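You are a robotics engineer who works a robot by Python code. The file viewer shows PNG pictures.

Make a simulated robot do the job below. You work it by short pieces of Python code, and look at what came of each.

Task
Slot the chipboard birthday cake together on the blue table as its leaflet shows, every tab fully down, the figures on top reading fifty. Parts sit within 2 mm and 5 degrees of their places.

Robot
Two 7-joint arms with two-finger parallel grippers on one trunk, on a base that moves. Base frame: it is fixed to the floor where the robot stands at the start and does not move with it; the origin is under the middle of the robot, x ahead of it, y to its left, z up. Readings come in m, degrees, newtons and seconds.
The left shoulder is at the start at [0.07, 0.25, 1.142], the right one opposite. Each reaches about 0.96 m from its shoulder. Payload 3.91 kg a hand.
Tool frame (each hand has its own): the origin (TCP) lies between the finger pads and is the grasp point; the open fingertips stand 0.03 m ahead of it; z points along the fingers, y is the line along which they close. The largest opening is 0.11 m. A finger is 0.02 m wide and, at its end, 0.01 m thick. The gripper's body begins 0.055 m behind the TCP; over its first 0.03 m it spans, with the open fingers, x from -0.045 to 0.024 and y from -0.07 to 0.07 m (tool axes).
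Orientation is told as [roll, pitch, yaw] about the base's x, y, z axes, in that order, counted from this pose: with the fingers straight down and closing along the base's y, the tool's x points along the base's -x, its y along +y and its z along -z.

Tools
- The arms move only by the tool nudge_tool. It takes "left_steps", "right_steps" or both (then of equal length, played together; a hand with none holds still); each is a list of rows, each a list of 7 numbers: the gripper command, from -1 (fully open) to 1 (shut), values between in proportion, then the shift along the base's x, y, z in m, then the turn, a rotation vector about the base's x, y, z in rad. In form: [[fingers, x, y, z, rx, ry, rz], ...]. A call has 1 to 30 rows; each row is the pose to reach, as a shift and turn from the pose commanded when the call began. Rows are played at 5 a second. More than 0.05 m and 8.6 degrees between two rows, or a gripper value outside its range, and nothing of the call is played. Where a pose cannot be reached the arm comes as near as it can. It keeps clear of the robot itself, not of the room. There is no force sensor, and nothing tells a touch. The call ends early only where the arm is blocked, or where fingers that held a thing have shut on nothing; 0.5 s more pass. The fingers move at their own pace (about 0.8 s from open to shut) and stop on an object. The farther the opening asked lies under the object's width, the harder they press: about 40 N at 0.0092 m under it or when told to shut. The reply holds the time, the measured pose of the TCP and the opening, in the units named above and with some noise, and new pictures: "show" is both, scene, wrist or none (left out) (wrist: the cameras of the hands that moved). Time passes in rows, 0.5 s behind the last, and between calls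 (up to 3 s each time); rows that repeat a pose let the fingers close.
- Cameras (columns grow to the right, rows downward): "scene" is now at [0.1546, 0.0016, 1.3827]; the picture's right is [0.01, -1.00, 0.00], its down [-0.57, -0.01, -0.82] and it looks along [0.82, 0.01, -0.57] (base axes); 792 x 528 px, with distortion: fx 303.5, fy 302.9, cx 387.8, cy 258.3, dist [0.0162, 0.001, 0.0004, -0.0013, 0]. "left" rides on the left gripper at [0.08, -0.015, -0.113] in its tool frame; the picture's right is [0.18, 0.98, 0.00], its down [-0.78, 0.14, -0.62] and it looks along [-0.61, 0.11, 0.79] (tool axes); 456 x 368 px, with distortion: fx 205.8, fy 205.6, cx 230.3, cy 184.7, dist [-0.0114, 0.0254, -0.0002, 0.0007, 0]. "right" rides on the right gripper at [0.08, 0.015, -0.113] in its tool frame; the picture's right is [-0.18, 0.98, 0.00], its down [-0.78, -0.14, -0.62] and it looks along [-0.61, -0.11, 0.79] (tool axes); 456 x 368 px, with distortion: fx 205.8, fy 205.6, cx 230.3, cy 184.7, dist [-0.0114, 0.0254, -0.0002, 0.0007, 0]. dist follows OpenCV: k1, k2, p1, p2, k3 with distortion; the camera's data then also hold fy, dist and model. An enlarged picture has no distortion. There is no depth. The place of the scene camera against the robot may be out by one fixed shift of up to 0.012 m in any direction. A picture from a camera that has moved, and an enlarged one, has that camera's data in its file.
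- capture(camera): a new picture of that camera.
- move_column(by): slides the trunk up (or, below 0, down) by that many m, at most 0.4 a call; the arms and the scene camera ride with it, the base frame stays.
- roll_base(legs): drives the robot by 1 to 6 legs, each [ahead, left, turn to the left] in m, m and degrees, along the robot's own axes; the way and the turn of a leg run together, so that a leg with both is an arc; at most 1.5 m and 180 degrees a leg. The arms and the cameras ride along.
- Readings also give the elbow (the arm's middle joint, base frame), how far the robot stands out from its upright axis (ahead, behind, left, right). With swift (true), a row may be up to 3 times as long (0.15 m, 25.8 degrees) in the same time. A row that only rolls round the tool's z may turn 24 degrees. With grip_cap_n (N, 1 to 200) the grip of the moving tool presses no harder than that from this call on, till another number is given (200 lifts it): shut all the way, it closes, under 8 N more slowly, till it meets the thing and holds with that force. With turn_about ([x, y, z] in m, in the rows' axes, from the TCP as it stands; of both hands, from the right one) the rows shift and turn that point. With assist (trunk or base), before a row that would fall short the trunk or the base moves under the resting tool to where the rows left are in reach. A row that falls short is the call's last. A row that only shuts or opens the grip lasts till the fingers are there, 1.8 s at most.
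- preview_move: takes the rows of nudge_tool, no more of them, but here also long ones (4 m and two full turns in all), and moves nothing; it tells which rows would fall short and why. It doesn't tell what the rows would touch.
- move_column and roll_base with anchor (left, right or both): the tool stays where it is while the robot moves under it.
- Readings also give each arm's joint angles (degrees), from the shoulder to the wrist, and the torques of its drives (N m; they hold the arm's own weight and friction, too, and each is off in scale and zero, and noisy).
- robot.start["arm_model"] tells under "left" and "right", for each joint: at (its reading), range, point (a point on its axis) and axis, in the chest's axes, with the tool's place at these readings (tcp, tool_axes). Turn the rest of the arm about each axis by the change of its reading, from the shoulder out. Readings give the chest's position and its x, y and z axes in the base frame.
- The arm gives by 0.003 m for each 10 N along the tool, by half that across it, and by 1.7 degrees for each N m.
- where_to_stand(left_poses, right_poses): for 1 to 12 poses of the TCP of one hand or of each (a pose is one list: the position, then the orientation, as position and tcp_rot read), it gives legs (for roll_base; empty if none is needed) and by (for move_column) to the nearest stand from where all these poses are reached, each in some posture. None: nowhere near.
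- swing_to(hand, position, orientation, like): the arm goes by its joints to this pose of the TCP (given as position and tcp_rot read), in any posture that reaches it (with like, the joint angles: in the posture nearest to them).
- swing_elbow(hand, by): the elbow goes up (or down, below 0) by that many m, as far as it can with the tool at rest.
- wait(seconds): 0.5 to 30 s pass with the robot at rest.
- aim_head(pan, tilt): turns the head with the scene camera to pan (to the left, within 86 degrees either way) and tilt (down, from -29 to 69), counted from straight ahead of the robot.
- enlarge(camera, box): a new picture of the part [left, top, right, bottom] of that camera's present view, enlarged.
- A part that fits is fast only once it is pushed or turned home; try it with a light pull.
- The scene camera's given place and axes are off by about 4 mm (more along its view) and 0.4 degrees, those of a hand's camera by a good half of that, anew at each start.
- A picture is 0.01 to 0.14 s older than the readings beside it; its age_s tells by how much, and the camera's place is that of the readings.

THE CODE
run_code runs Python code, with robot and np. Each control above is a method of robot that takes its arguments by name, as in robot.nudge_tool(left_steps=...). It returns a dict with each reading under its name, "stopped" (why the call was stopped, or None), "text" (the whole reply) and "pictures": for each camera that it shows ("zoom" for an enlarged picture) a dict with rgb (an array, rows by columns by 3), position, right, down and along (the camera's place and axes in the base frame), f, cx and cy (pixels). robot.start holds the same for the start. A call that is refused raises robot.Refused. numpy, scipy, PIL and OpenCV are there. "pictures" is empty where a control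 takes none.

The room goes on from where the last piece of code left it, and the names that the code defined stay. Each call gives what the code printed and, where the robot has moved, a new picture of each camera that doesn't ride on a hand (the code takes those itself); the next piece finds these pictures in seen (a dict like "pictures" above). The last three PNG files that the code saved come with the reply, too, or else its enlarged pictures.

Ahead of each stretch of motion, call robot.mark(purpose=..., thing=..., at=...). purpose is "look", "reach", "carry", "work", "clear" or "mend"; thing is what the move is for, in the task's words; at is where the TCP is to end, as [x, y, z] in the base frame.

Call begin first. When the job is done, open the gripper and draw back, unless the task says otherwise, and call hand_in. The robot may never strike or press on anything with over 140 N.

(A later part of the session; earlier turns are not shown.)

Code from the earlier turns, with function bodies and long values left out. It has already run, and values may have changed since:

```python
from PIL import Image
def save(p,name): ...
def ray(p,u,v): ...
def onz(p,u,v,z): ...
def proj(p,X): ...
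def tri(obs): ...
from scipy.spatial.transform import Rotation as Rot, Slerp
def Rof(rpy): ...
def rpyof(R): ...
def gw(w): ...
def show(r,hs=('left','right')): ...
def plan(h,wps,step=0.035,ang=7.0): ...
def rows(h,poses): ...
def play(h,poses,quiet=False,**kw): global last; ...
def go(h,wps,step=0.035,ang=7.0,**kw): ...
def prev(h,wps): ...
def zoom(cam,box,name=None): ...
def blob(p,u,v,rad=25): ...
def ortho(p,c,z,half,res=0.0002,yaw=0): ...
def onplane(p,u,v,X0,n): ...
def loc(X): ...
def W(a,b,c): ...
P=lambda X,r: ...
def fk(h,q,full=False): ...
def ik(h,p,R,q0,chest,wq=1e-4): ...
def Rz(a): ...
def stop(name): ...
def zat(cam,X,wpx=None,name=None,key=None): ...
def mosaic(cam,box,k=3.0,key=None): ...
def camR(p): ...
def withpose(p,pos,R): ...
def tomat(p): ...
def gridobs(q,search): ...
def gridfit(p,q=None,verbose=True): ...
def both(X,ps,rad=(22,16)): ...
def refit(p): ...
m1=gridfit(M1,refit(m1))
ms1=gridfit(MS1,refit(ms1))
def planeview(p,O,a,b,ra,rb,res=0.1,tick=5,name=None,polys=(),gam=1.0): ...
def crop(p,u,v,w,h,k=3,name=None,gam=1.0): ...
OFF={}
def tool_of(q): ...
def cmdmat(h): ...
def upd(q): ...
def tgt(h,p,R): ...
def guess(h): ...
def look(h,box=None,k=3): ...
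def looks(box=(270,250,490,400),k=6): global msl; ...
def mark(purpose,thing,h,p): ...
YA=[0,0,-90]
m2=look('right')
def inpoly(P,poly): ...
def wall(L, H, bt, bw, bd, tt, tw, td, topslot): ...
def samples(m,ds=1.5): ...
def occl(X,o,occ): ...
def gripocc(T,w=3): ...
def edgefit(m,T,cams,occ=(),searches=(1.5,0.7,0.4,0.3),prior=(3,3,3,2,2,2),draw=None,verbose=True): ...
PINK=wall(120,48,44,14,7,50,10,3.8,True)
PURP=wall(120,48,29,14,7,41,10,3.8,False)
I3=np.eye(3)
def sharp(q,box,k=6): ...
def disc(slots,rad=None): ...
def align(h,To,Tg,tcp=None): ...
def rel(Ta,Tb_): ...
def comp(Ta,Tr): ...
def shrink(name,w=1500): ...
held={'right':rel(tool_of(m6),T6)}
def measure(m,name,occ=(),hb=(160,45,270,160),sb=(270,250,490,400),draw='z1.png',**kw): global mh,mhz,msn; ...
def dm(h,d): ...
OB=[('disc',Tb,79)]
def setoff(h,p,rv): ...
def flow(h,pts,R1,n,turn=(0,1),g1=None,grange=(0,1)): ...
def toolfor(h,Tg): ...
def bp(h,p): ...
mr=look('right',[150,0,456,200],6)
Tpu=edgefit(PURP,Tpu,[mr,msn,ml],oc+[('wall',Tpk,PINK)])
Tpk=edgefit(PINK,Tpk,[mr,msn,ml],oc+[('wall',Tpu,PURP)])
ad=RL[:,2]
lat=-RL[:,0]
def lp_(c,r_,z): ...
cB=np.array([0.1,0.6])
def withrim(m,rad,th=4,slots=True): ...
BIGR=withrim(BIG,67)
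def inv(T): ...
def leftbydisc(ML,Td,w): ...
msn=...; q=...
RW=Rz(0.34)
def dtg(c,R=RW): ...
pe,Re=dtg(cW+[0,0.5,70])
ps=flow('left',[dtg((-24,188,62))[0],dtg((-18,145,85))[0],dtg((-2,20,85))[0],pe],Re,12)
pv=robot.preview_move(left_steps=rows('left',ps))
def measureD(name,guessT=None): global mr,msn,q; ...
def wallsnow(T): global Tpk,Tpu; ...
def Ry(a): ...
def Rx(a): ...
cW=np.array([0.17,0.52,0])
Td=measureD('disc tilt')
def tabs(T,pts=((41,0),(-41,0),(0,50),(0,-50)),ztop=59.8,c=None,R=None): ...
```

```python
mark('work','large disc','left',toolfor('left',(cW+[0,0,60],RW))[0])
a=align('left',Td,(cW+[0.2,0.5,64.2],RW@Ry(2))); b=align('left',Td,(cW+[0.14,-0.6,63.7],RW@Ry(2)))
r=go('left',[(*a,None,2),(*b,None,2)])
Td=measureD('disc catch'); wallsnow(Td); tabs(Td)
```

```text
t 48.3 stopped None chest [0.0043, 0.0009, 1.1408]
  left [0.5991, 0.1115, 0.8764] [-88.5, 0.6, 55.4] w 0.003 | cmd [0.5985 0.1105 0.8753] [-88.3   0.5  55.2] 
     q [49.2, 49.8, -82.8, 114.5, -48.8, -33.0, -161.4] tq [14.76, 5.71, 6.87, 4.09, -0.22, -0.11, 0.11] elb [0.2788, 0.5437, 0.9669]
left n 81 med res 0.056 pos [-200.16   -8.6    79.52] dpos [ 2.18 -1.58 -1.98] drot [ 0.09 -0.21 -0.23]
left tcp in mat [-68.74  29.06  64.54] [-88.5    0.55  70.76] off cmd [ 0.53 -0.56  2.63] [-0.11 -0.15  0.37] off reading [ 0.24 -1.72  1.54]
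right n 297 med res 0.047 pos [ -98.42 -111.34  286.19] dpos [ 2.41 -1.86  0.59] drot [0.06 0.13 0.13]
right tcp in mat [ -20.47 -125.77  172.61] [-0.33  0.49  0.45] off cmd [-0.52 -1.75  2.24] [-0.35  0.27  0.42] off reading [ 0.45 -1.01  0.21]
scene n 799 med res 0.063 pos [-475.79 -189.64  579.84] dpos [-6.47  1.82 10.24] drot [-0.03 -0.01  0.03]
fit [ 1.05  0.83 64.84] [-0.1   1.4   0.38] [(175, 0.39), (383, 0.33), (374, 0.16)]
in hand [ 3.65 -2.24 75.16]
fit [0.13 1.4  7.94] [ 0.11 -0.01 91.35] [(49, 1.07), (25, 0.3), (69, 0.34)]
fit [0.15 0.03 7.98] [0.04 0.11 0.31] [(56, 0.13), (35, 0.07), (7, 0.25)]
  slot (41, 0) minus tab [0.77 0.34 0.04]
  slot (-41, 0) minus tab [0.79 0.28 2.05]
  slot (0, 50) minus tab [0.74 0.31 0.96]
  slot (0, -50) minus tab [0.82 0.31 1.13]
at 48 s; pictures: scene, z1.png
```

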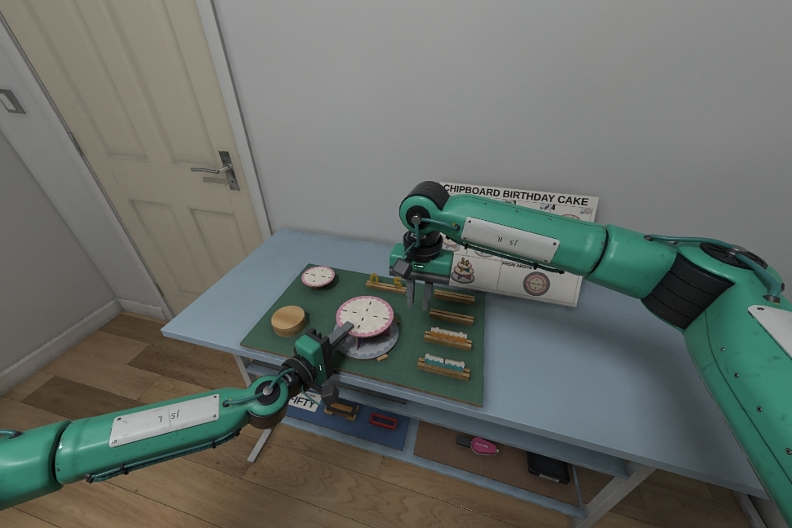

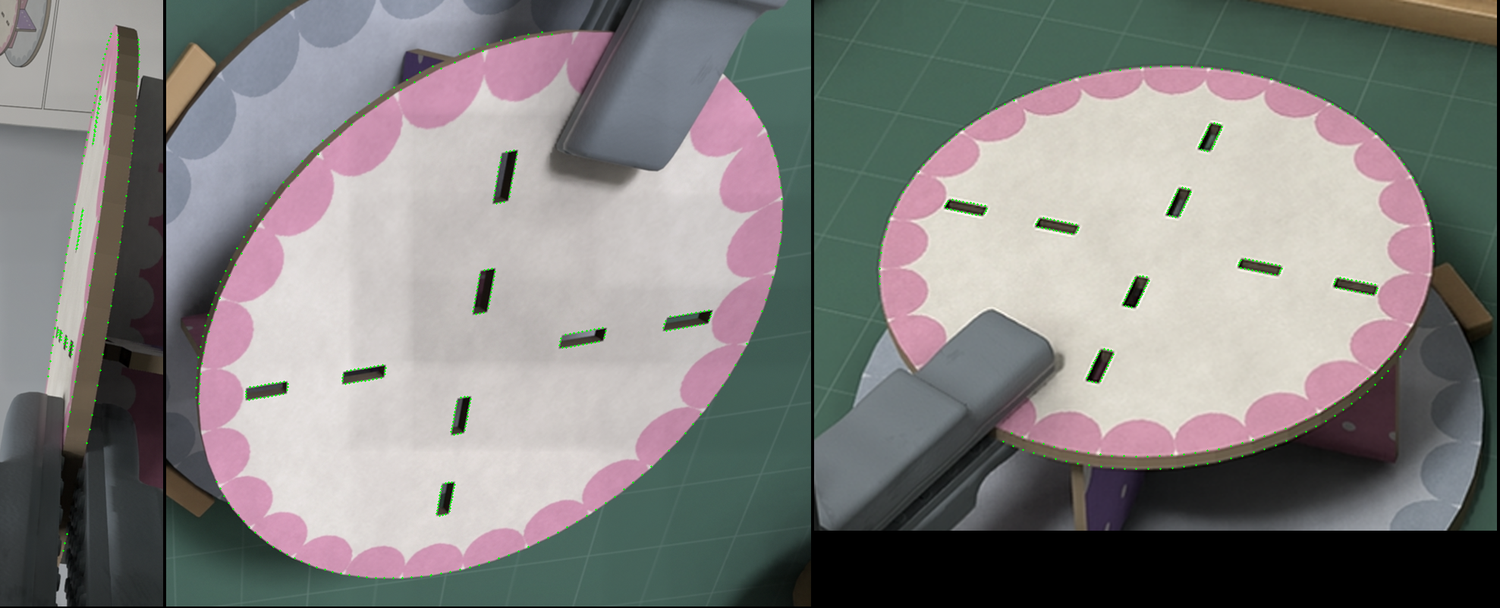

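```python
def cross(m1_,m2_):
    S1=samples(m1_); S2=samples(m2_).reshape(-1,4,3)@Rz(90).T; S=np.vstack([S1,S2.reshape(-1,12)])
    return dict(S=S[(S[:,2]>=0)&(np.hypot(S[:,0],S[:,1])>5)],t=3.0)
CR1=cross(PINK,PURP)
Tw=(np.array([0.15,0.1,7.96]),Rz(0.33))
def wallsnow(T):
    global Tw,cW,RW
    oc=OB+gripocc(tool_of(q),4)+[('disc',T,68)]
    Tw=edgefit(CR1,Tw,[q,mr,msn],oc,searches=(.8,.5,.3,.3),prior=(3,3,.05,.05,.05,1),draw='z2.png'); shrink('z2.png')
    cW=Tw[0]*[1,1,0]; RW=Tw[1]
wallsnow(Td); tabs(Td)
```

```text
fit [0.18 0.04 7.96] [0.01 0.01 0.16] [(92, 0.52), (59, 0.44), (72, 0.43)]
  slot (41, 0) minus tab [0.76 0.94 0.05]
  slot (-41, 0) minus tab [0.79 0.62 2.04]
  slot (0, 50) minus tab [0.58 0.78 0.95]
  slot (0, -50) minus tab [0.97 0.78 1.14]
at 48 s; pictures: z2.png
```

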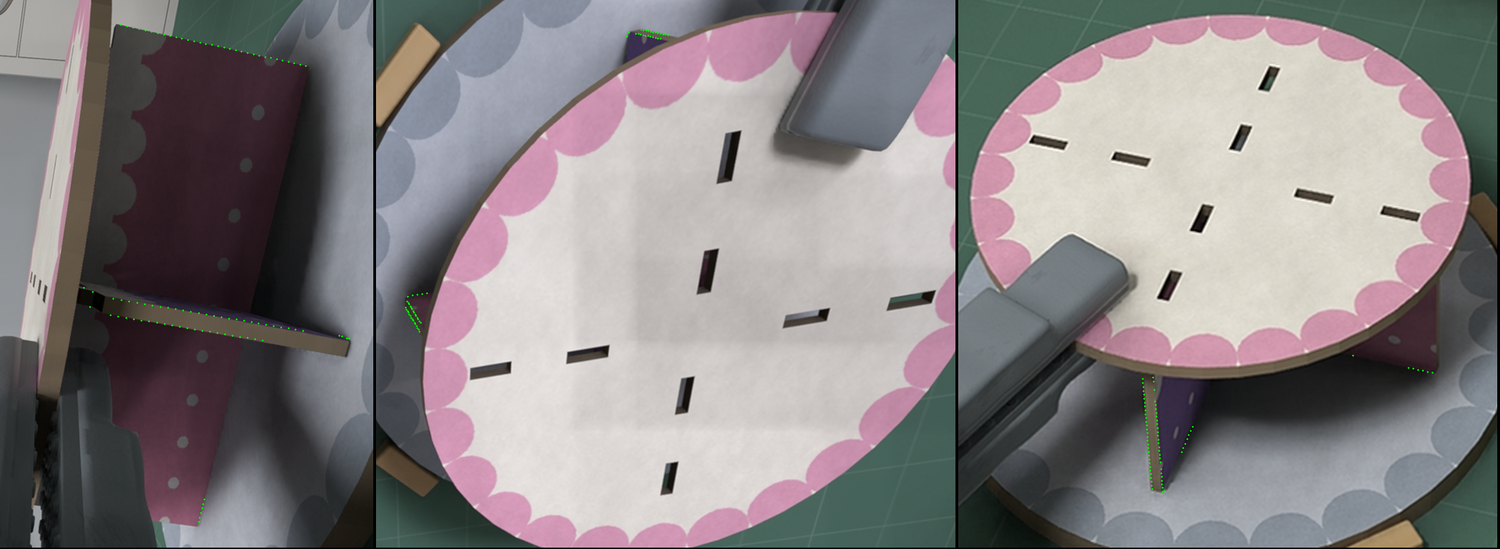

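```python
r=go('left',[(dm('left',(-0.9,-1.6,0)),None,None,3)])
Td=measureD('disc catch2'); wallsnow(Td); tabs(Td)
```

```text
t 49.0 stopped None chest [0.0045, 0.0009, 1.1407]
  left [0.5967, 0.1091, 0.8762] [-88.1, 0.6, 55.3] w 0.003 | cmd [0.5972 0.1092 0.8753] [-88.3   0.5  55.2] 
     q [49.4, 49.7, -83.2, 114.7, -47.9, -33.2, -162.1] tq [16.09, 5.25, 7.72, 4.72, -0.49, -0.2, 0.08] elb [0.2791, 0.5417, 0.9651]
left n 84 med res 0.056 pos [-200.73  -10.41   79.57] dpos [ 2.33 -0.3  -1.63] drot [ 0.12 -0.1  -0.25]
left tcp in mat [-69.41  27.25  63.71] [-88.08   0.59  70.75] off cmd [ 0.76 -0.77  1.8 ] [0.   0.26 0.36] off reading [ 1.26 -0.58  0.91]
right n 309 med res 0.050 pos [ -98.15 -111.25  286.01] dpos [ 2.67 -1.77  0.51] drot [0.06 0.13 0.13]
right tcp in mat [ -20.23 -125.7   172.41] [-0.33  0.5   0.44] off cmd [-0.28 -1.68  2.04] [-0.36  0.28  0.41] off reading [ 0.62 -1.06  0.11]
scene n 806 med res 0.062 pos [-475.38 -189.55  579.74] dpos [-6.35  1.83 10.14] drot [-0.03  0.    0.03]
fit [ 0.35 -0.95 63.41] [0.03 1.86 0.37] [(177, 0.38), (382, 0.33), (374, 0.16)]
in hand [ 3.62 -2.19 75.13]
fit [ 0.13 -0.18  7.96] [ 0.06  0.04 -0.25] [(114, 0.43), (17, 0.15), (76, 0.26)]
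  slot (41, 0) minus tab [ 0.07 -0.33 -1.7 ]
  slot (-41, 0) minus tab [ 0.11 -1.22  0.91]
  slot (0, 50) minus tab [-0.45 -0.77 -0.42]
  slot (0, -50) minus tab [ 0.63 -0.77 -0.36]
at 49 s; pictures: scene, z1.png, z2.png
```

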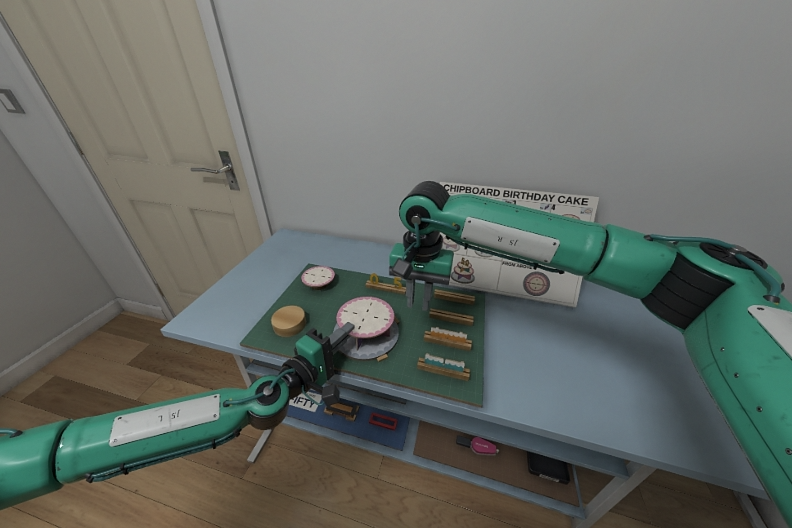

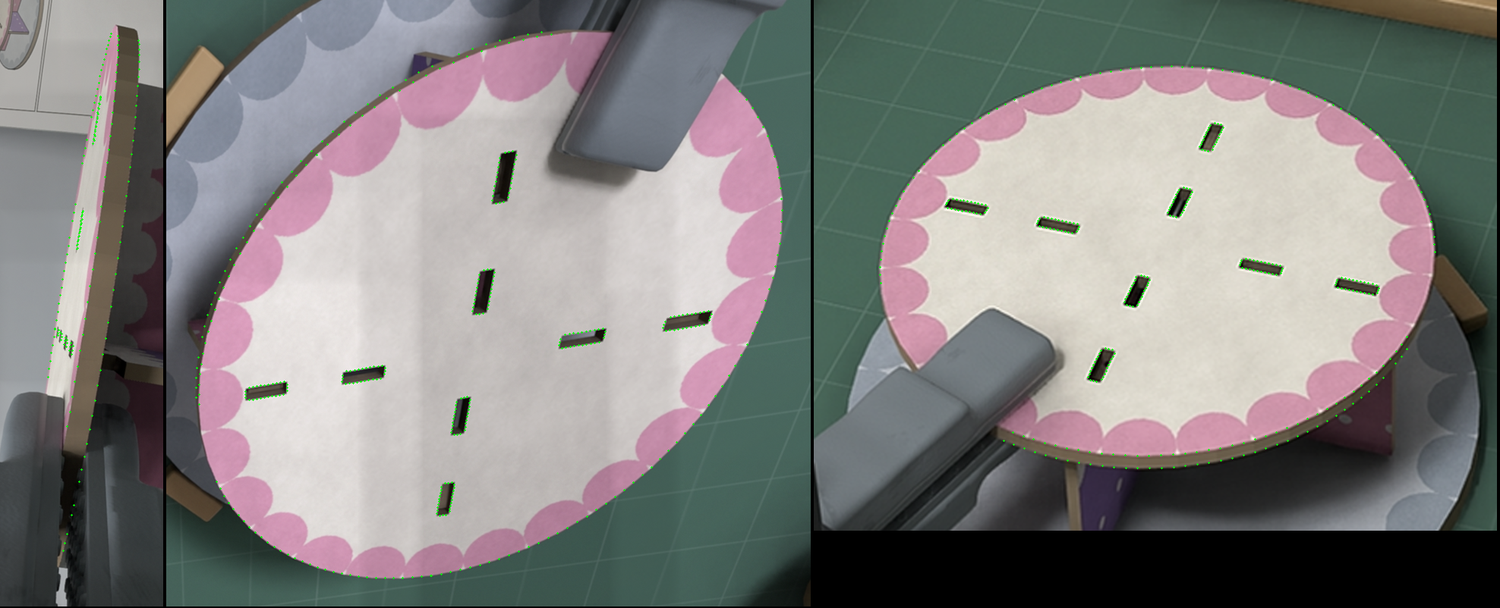

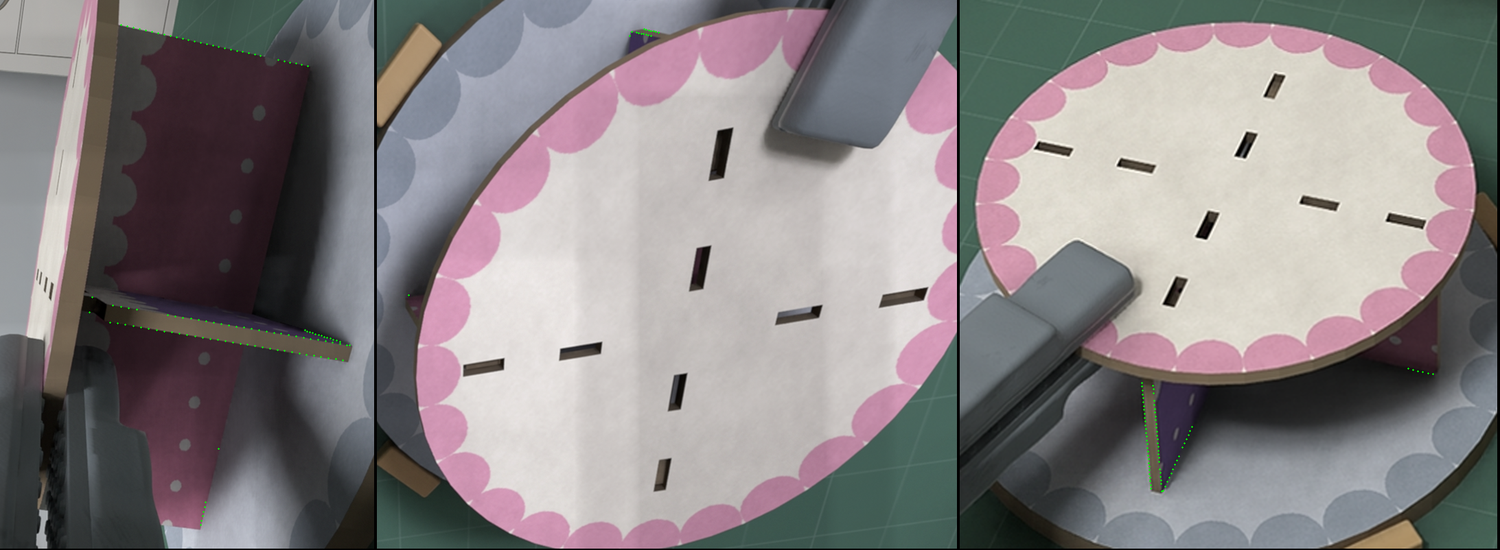

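```python
a=align('left',Td,((0.3,0.2,63.0),Rz(0.15)@Ry(1.86))); b=align('left',Td,((0.3,0.25,61.7),Rz(0.15)@Ry(1.2)))
r=go('left',[(*a,None,2),(*b,None,2)])
Td=measureD('disc 3'); wallsnow(Td); tabs(Td)
```

```text
t 50.3 stopped None chest [0.0045, 0.001, 1.1407]
  left [0.5971, 0.11, 0.874] [-88.8, 0.4, 54.9] w 0.003 | cmd [0.5977 0.1106 0.8728] [-89.    0.3  55. ] 
     q [48.5, 49.7, -82.4, 114.2, -50.4, -32.4, -160.5] tq [15.07, 5.25, 7.65, 4.72, -0.59, -0.34, 0.19] elb [0.2766, 0.5426, 0.9623]
left n 80 med res 0.061 pos [-201.4    -8.42   76.36] dpos [ 1.87 -0.23 -1.94] drot [-0.06 -0.18 -0.14]
left tcp in mat [-69.59  28.15  62.11] [-88.84   0.5   70.29] off cmd [ 0.52 -1.35  2.73] [-0.14  0.18  0.13] off reading [ 0.93 -0.66  1.51]
right n 310 med res 0.051 pos [ -98.23 -111.26  286.09] dpos [ 2.5  -1.8   0.49] drot [0.05 0.13 0.13]
right tcp in mat [ -20.29 -125.71  172.5 ] [-0.33  0.5   0.44] off cmd [-0.34 -1.69  2.13] [-0.36  0.27  0.41] off reading [ 0.56 -1.07  0.1 ]
scene n 812 med res 0.063 pos [-475.43 -189.52  579.76] dpos [-6.4   1.86 10.16] drot [-0.03 -0.    0.03]
fit [ 0.   -0.62 62.68] [-0.12  1.21 -0.08] [(171, 0.36), (382, 0.34), (373, 0.14)]
in hand [ 3.61 -2.07 75.2 ]
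fit [ 0.   -0.32  7.94] [ 0.11  0.05 -0.29] [(113, 0.17), (18, 0.29), (67, 0.2)]
  slot (41, 0) minus tab [-0.09 -0.16 -1.94]
  slot (-41, 0) minus tab [-0.07 -0.45 -0.29]
  slot (0, 50) minus tab [-0.26 -0.3  -1.32]
  slot (0, -50) minus tab [ 0.1  -0.31 -0.91]
at 50 s; pictures: scene, z1.png, z2.png
```

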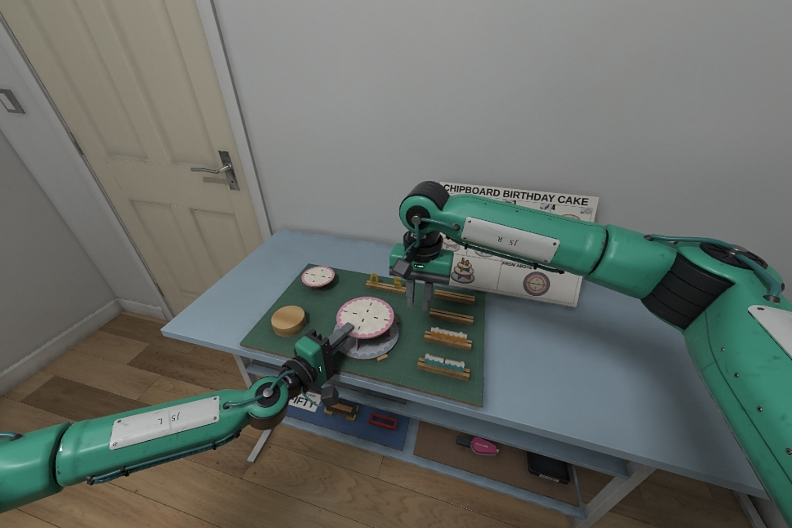

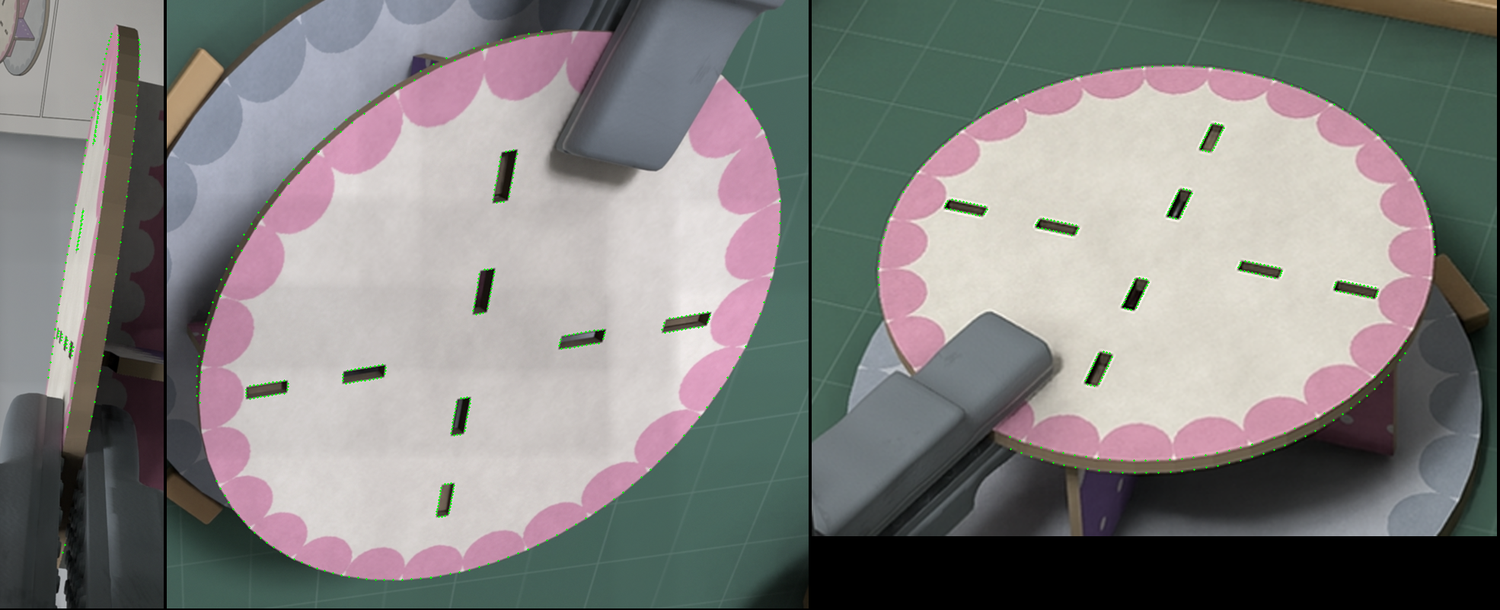

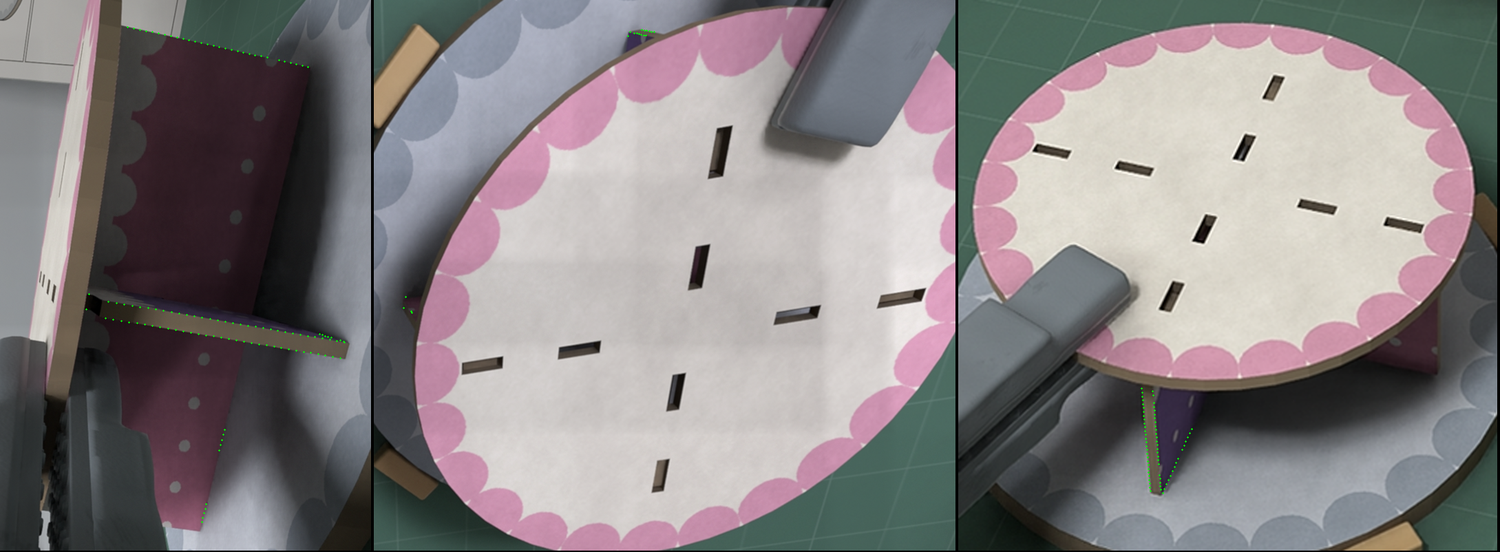

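```python
a=align('left',Td,((0.1,0.0,62.0),Rz(-0.1)@Ry(1.0))); b=align('left',Td,((0.1,0.1,58.8),Rz(-0.1)@Ry(0.3)))
r=go('left',[(*a,None,1),(*b,None,3)])
Td=measureD('disc 4'); wallsnow(Td); tabs(Td)
```

```text
t 51.8 stopped None chest [0.0043, 0.0008, 1.1408]
  left [0.5966, 0.1104, 0.8699] [-89.9, 0.0, 54.8] w 0.003 | cmd [0.598  0.1112 0.8679] [-89.8  -0.1  54.9] 
     q [47.0, 49.4, -81.5, 113.2, -54.1, -32.0, -158.3] tq [13.66, 6.46, 6.89, 3.49, -0.25, -0.15, 0.08] elb [0.2706, 0.5402, 0.9548]
left n 76 med res 0.048 pos [-201.48   -7.54   69.89] dpos [ 0.99 -1.01 -0.41] drot [ 0.12  0.01 -0.19]
left tcp in mat [-69.38  28.87  58.2 ] [-89.78  -0.02  70.2 ] off cmd [ 0.61 -1.37  3.74] [-0.09  0.02  0.06] off reading [ 1.73 -0.19  1.7 ]
right n 312 med res 0.051 pos [ -98.26 -111.47  286.11] dpos [ 2.52 -1.8   0.51] drot [0.05 0.13 0.13]
right tcp in mat [ -20.31 -125.9   172.52] [-0.32  0.49  0.44] off cmd [-0.36 -1.88  2.16] [-0.35  0.27  0.41] off reading [ 0.58 -1.04  0.12]
scene n 816 med res 0.062 pos [-475.55 -189.79  579.81] dpos [-6.37  1.84 10.21] drot [-0.03  0.    0.03]
fit [ 0.16  0.   60.07] [-0.01  0.08 -0.17] [(173, 0.37), (379, 0.24), (373, 0.14)]
in hand [ 3.6  -2.16 75.2 ]
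fit [ 0.36 -0.27  7.95] [ 0.    0.04 -0.36] [(97, 0.28), (29, 0.39), (69, 0.2)]
  slot (41, 0) minus tab [-0.21  0.4  -3.76]
  slot (-41, 0) minus tab [-0.21  0.14 -3.7 ]
  slot (0, 50) minus tab [-0.37  0.27 -3.74]
  slot (0, -50) minus tab [-0.05  0.27 -3.72]
at 52 s; pictures: scene, z1.png, z2.png
```

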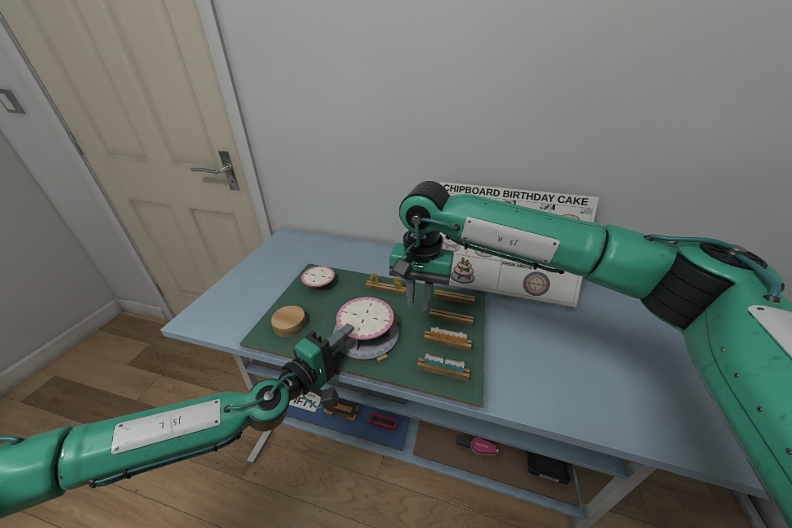

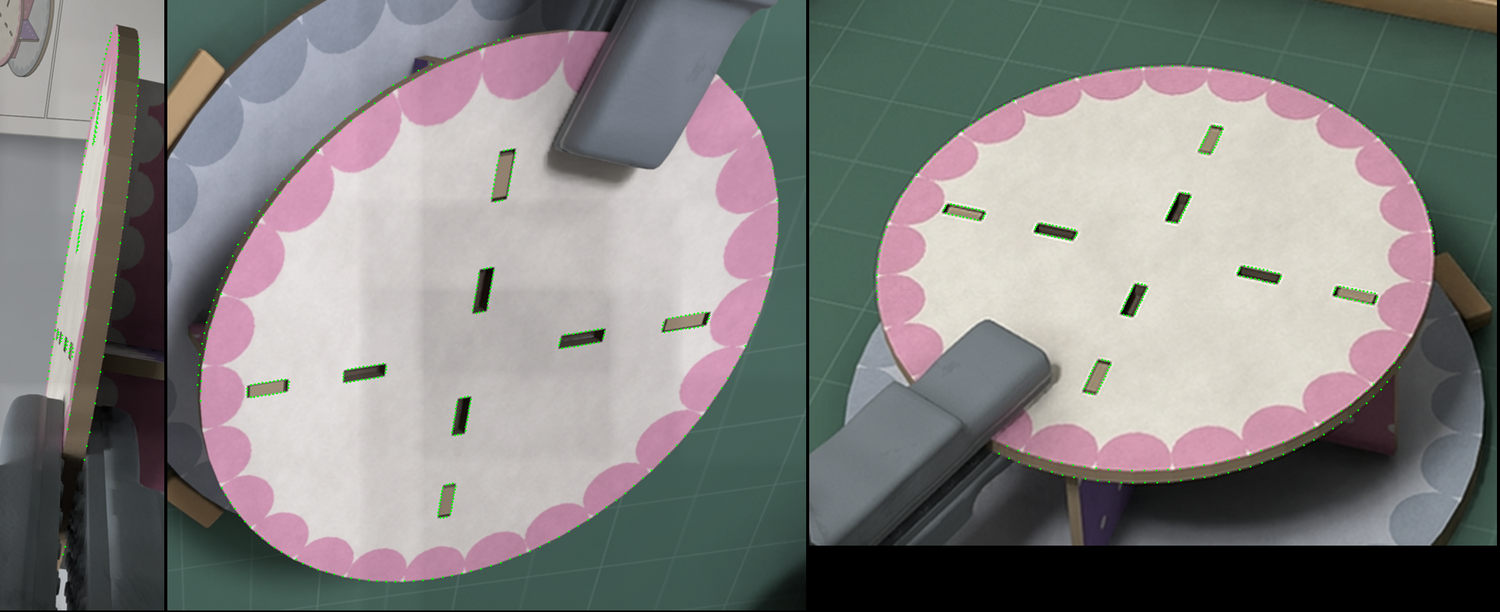

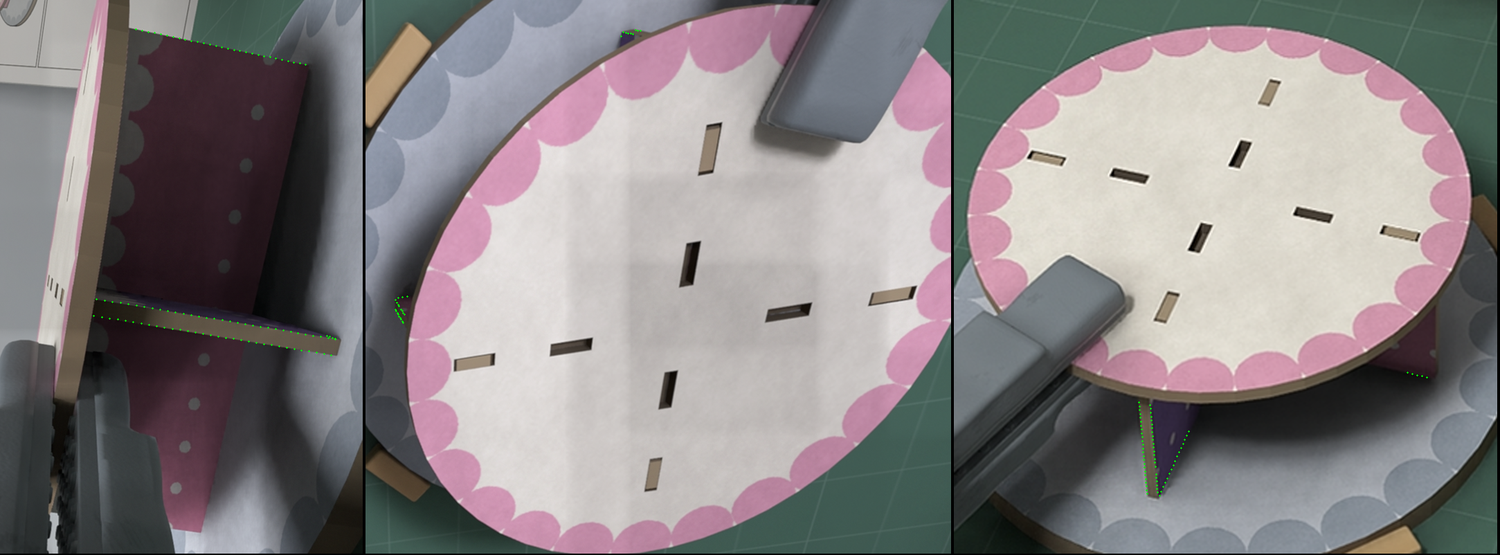

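```python
mark('clear','large disc','left',lp_(cB,130,85))
r=go('left',[(dm('left',(0,0,1.5)),None,None,1),(None,None,gw(0.018),1),(dm('left',-ad*12+[0,0,1.5]),None,None,1),(dm('left',-ad*38+[0,0,2]),None,None,1),(dm('left',-ad*52+[0,0,15]),None,None,1),(dm('left',-ad*56+[0,0,28]),None,None,1)])
stop('left back'); OFF['left']['p']=np.array([0.3,-1.3,2]); ML=mosaic('left',[100,0,400,200],6); q=gridfit(ML,guess('left')); upd(q)
mr=look('right',[200,0,456,180],6); msn=looks((260,260,490,410))
Td=edgefit(BIGR,Td,[q,mr,msn],gripocc(tool_of(q),18),searches=(0.8,0.5,0.4,0.3,0.2)); wallsnow(Td)
a=planeview(ms1,(-56,-195,0),(0,1,0),(0,0,1),(48,-48),(52,10),res=0.08); b=planeview(ms1,(24,-195,0),(0,1,0),(0,0,1),(48,-48),(52,10),res=0.08)
Image.fromarray(np.vstack([a,b])).save('z1.png'); save(q,'z2.png'); shrink('z2.png',1000)
planeview(ms1,(140.5,195.2,34),(0,1,0),(1,0,0),(50,-50),(50,-50),name='z3.png',res=0.1);
```

```text
t 54.4 stopped None chest [0.0042, 0.001, 1.1407]
  left [0.5516, 0.1428, 0.8965] [-89.9, 0.1, 54.8] w 0.0182 | cmd [0.5522 0.1435 0.8959] [-89.8  -0.1  54.9] 
     q [45.5, 57.7, -81.2, 122.9, -53.3, -33.6, -159.3] tq [13.75, 7.61, 6.62, 4.78, -0.4, -0.35, 0.07] elb [0.2355, 0.5773, 0.9829]
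left n 118 med res 0.058 pos [-254.55   11.67   95.76] dpos [ 1.58  0.34 -2.44] drot [ 0.08 -0.04 -0.17]
left tcp in mat [-122.45   48.02   83.89] [-89.79   0.11  70.19] off cmd [ 0.16 -1.37  1.44] [-0.21  0.06  0.04] off reading [ 0.58 -0.5   0.79]
right n 322 med res 0.052 pos [ -98.32 -111.16  286.08] dpos [ 2.53 -1.78  0.48] drot [0.06 0.13 0.13]
right tcp in mat [ -20.38 -125.6   172.5 ] [-0.33  0.49  0.45] off cmd [-0.43 -1.58  2.13] [-0.36  0.27  0.42] off reading [ 0.5  -1.06  0.1 ]
scene n 818 med res 0.065 pos [-475.73 -189.55  579.82] dpos [-6.29  1.85 10.22] drot [-0.03  0.    0.03]
fit [ 0.16  0.05 60.  ] [-0.02 -0.03 -0.19] [(238, 0.16), (390, 0.26), (394, 0.12)]
fit [ 0.23 -0.16  7.96] [-0.04  0.04 -0.19] [(108, 0.21), (43, 0.37), (79, 0.15)]
at 54 s; pictures: scene, z1.png, z2.png, z3.png
```

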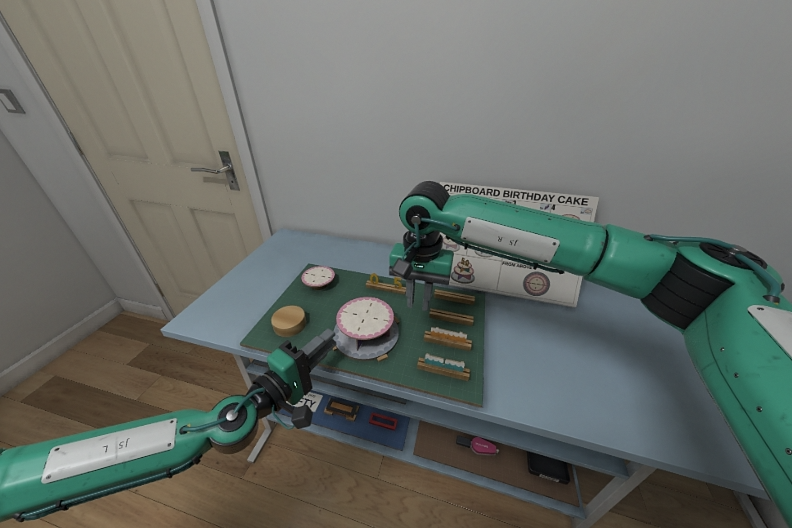

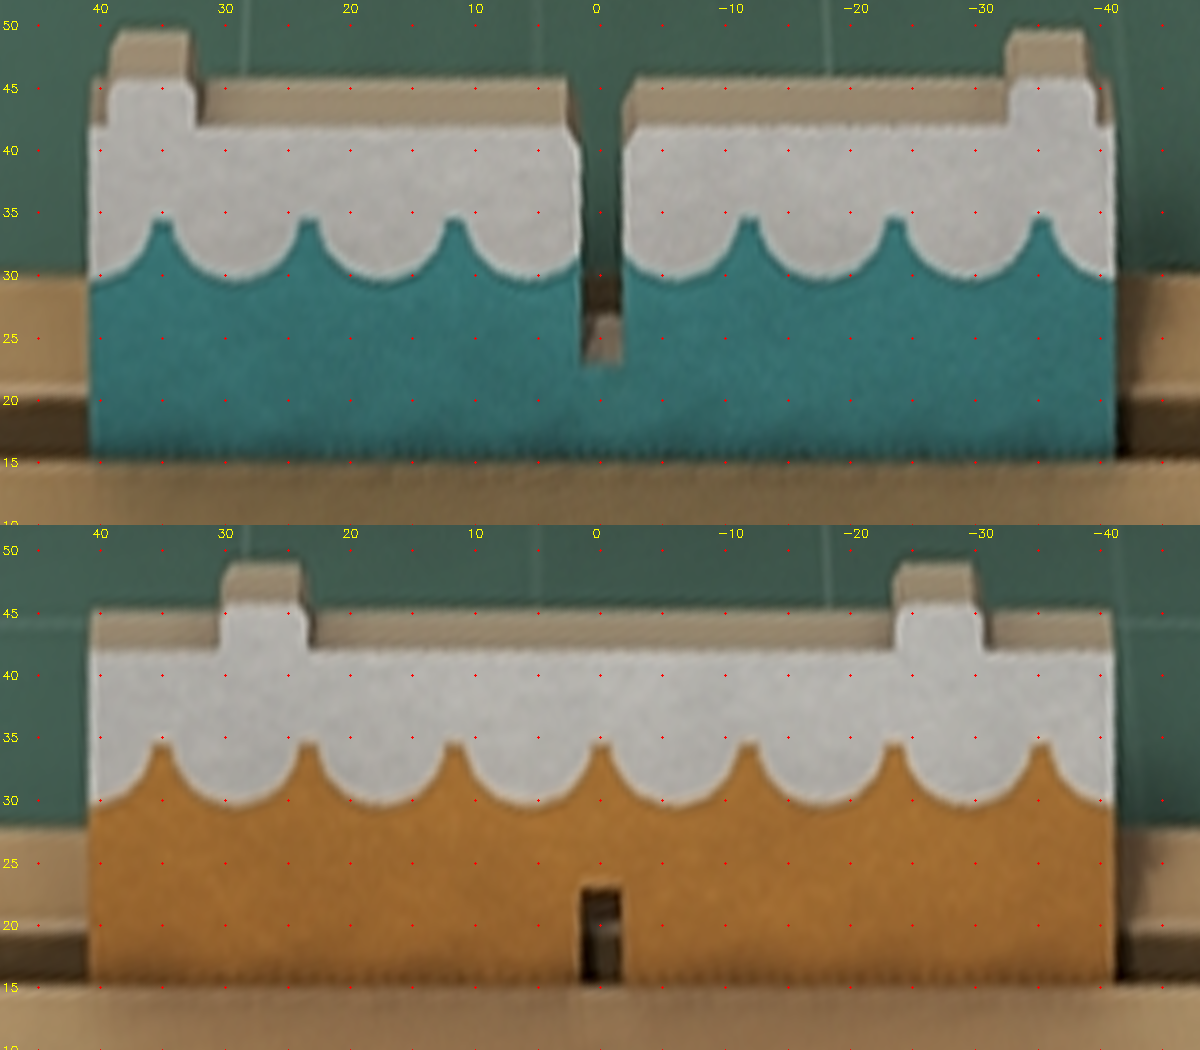

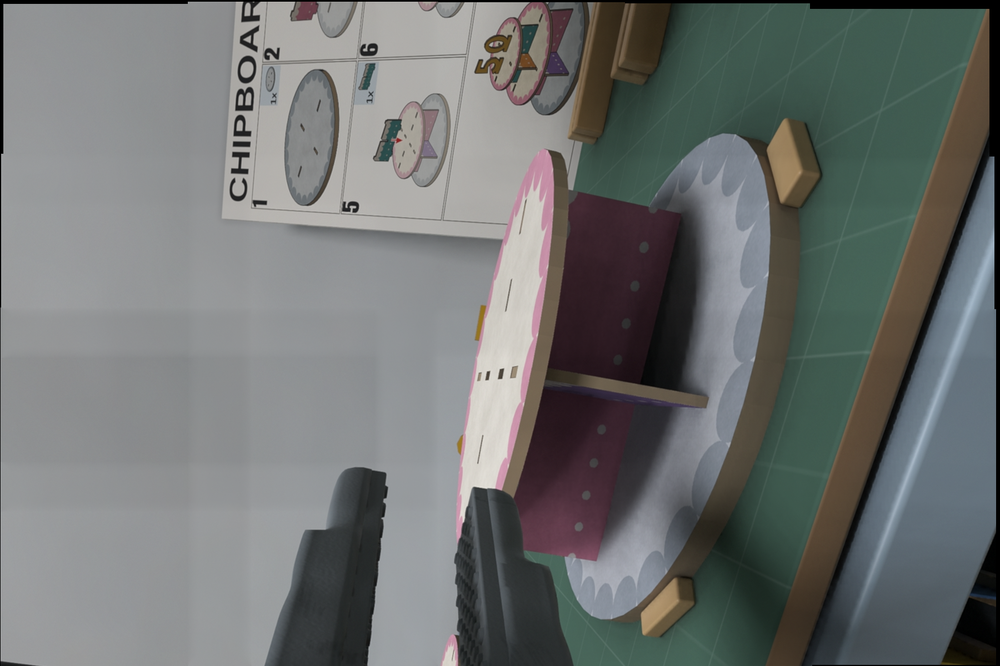

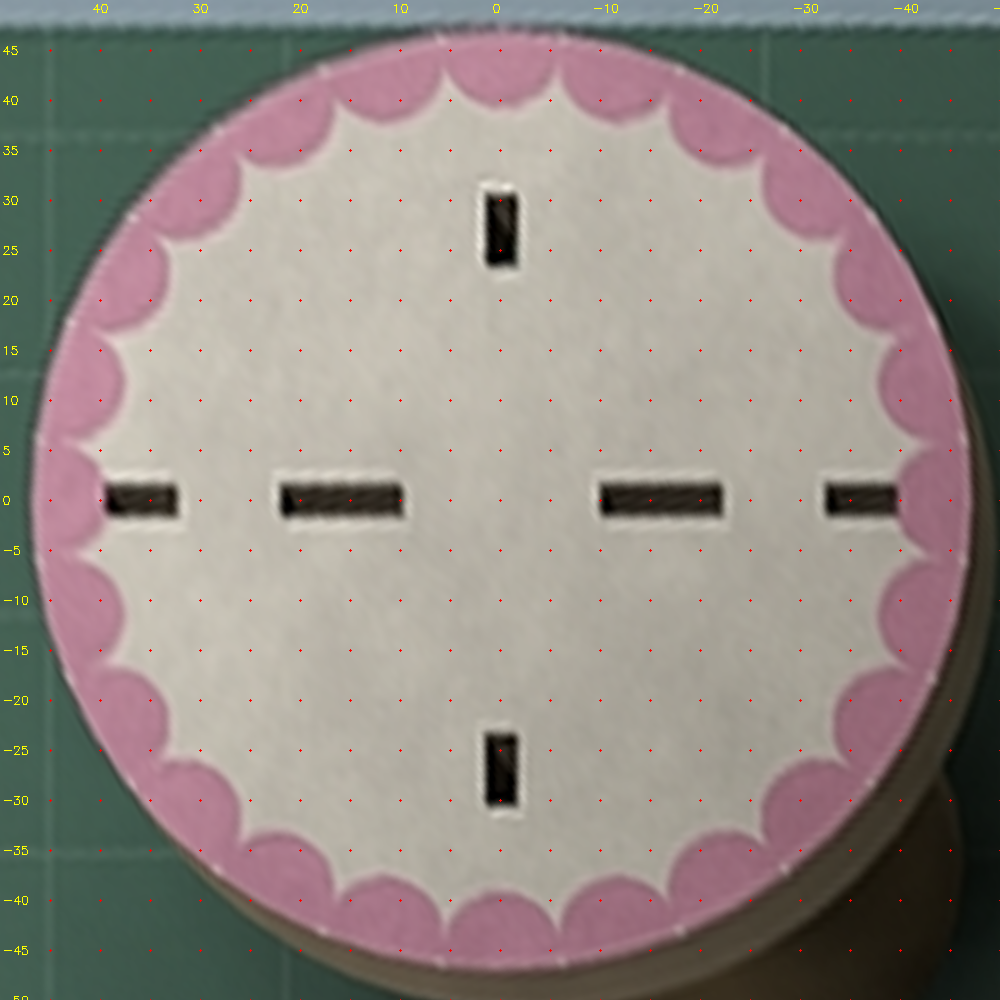

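```python
TEAL=wall(82,38,26,10,3.8,36,7,3.8,True); ORAN=wall(82,38,16,10,3.8,27,7,3.8,False)
def rack(x): return [('box',(np.array([x,-195,0]),I3),((-9,-56,-1),(9,56,17)))]
Tte0=edgefit(TEAL,((-54.5,-195.1,3.8),I3),[m1,ms1],rack(-54.5),searches=(.7,.4,.3))
Tor0=edgefit(ORAN,((25.5,-195.1,3.8),I3),[m1,ms1,m2],rack(25.5),searches=(.7,.4,.3))
setoff('right',(0,-1.7,0.8),(0,0.1,0.05))
mark('reach','teal wall','right',(-54.8,-195.1,51))
pe,Re=tgt('right',(-54.8,-195.1,51.5),YA)
ps=flow('right',[bp('right',(-48,-183,125)),bp('right',(-54.8,-195.1,90)),pe],Re,17,turn=(0,0.68),g1=gw(0.016),grange=(0.7,0.95))
r=play('right',ps)
stop('at teal'); mh=look('right'); save(mh,'z1.png'); held['right']=rel(tool_of(mh),Tte0); print(held['right'][0])
```

```text
fit [ -54.44 -195.15    3.82] [-0.05  0.09  0.03] [(137, 0.06), (137, 0.07)]
fit [  25.58 -195.11    3.86] [-0.    0.03 -0.01] [(131, 0.12), (142, 0.07), (131, 0.11)]
t 58.1 stopped None chest [0.0044, 0.0006, 1.1423]
  right [0.5524, -0.1084, 0.8649] [-0.2, 0.0, -105.0] w 0.017 | cmd [ 0.554  -0.1086  0.8641] [   0.1    0.  -105.2] 
     q [78.6, 33.1, -88.3, 103.8, -100.4, 87.9, -4.1] tq [23.08, 1.12, 9.09, 1.73, -0.39, 0.08, 0.04] elb [0.4091, -0.4519, 1.0722]
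right n 166 med res 0.028 pos [ -40.96 -116.4   164.5 ] dpos [-0.25 -3.46 -0.2 ] drot [ 0.03 -0.14  0.19]
right tcp in mat [ -55.55 -195.32   51.61] [ -0.28  -0.03 -89.73] off cmd [-0.75 -1.92  0.91] [-0.03  0.38  0.32] off reading [ 0.85 -1.64  0.11]
[ 0.1847  1.3524 47.7856]
at 58 s; pictures: scene, z1.png
```

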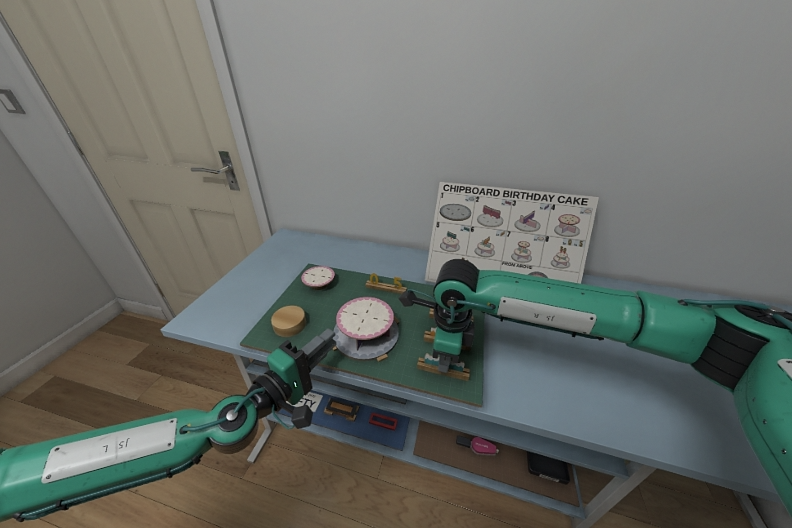

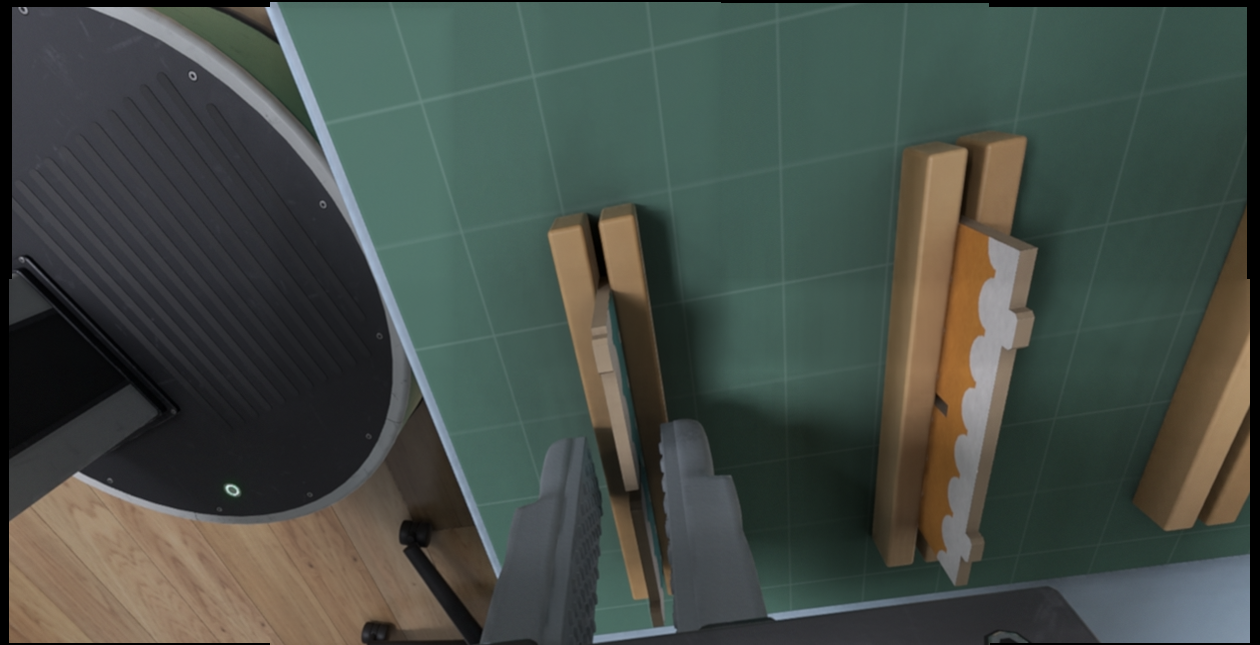

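```python
r=go('right',[(dm('right',(1.0,0,0)),None,gw(0.012),1),(None,None,1.0,1),(None,None,1.0,2)],quiet=True); print(r['right_gripper_width'])
held['right']=(held['right'][0]*[1,0,1]+[0,0.35,-0.4],held['right'][1])
mark('carry','teal wall','right',(0,0,108))
r=go('right',[(dm('right',(0,0,4)),None,None,2),(dm('right',(0,0,24)),None,None,3)])
Tt=measure(TEAL,'teal lifted',hb=(175,65,251,160),sb=(330,280,520,420))
```

```text
0.0019
t 60.6 stopped None chest [0.0044, 0.0006, 1.1423]
  right [0.5552, -0.1097, 0.8888] [0.1, -0.1, -105.1] w 0.0019 | cmd [ 0.555  -0.1088  0.8881] [   0.1    0.  -105.2] 
     q [80.4, 33.3, -87.0, 104.4, -98.7, 89.7, -4.0] tq [22.99, 0.59, 8.82, 0.94, -0.22, 0.01, -0.14] elb [0.4115, -0.4537, 1.0861]
right n 211 med res 0.023 pos [ -39.32 -116.51  188.07] dpos [-0.28 -3.51 -0.43] drot [ 0.03 -0.11  0.14]
right tcp in mat [ -53.33 -195.35   75.05] [  0.06   0.   -89.8 ] off cmd [ 0.47 -1.95  0.35] [0.   0.04 0.25] off reading [ 0.02 -1.16 -0.35]
scene n 436 med res 0.049 pos [-476.09 -190.27  579.7 ] dpos [-6.53  1.47 10.  ] drot [-0.01 -0.    0.04]
fit [ -52.97 -194.76   27.94] [-0.07 -0.24 -0.05] [(95, 0.17), (101, 0.07)]
in hand [ 0.59  0.31 47.11]
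at 61 s; pictures: scene, z1.png
```

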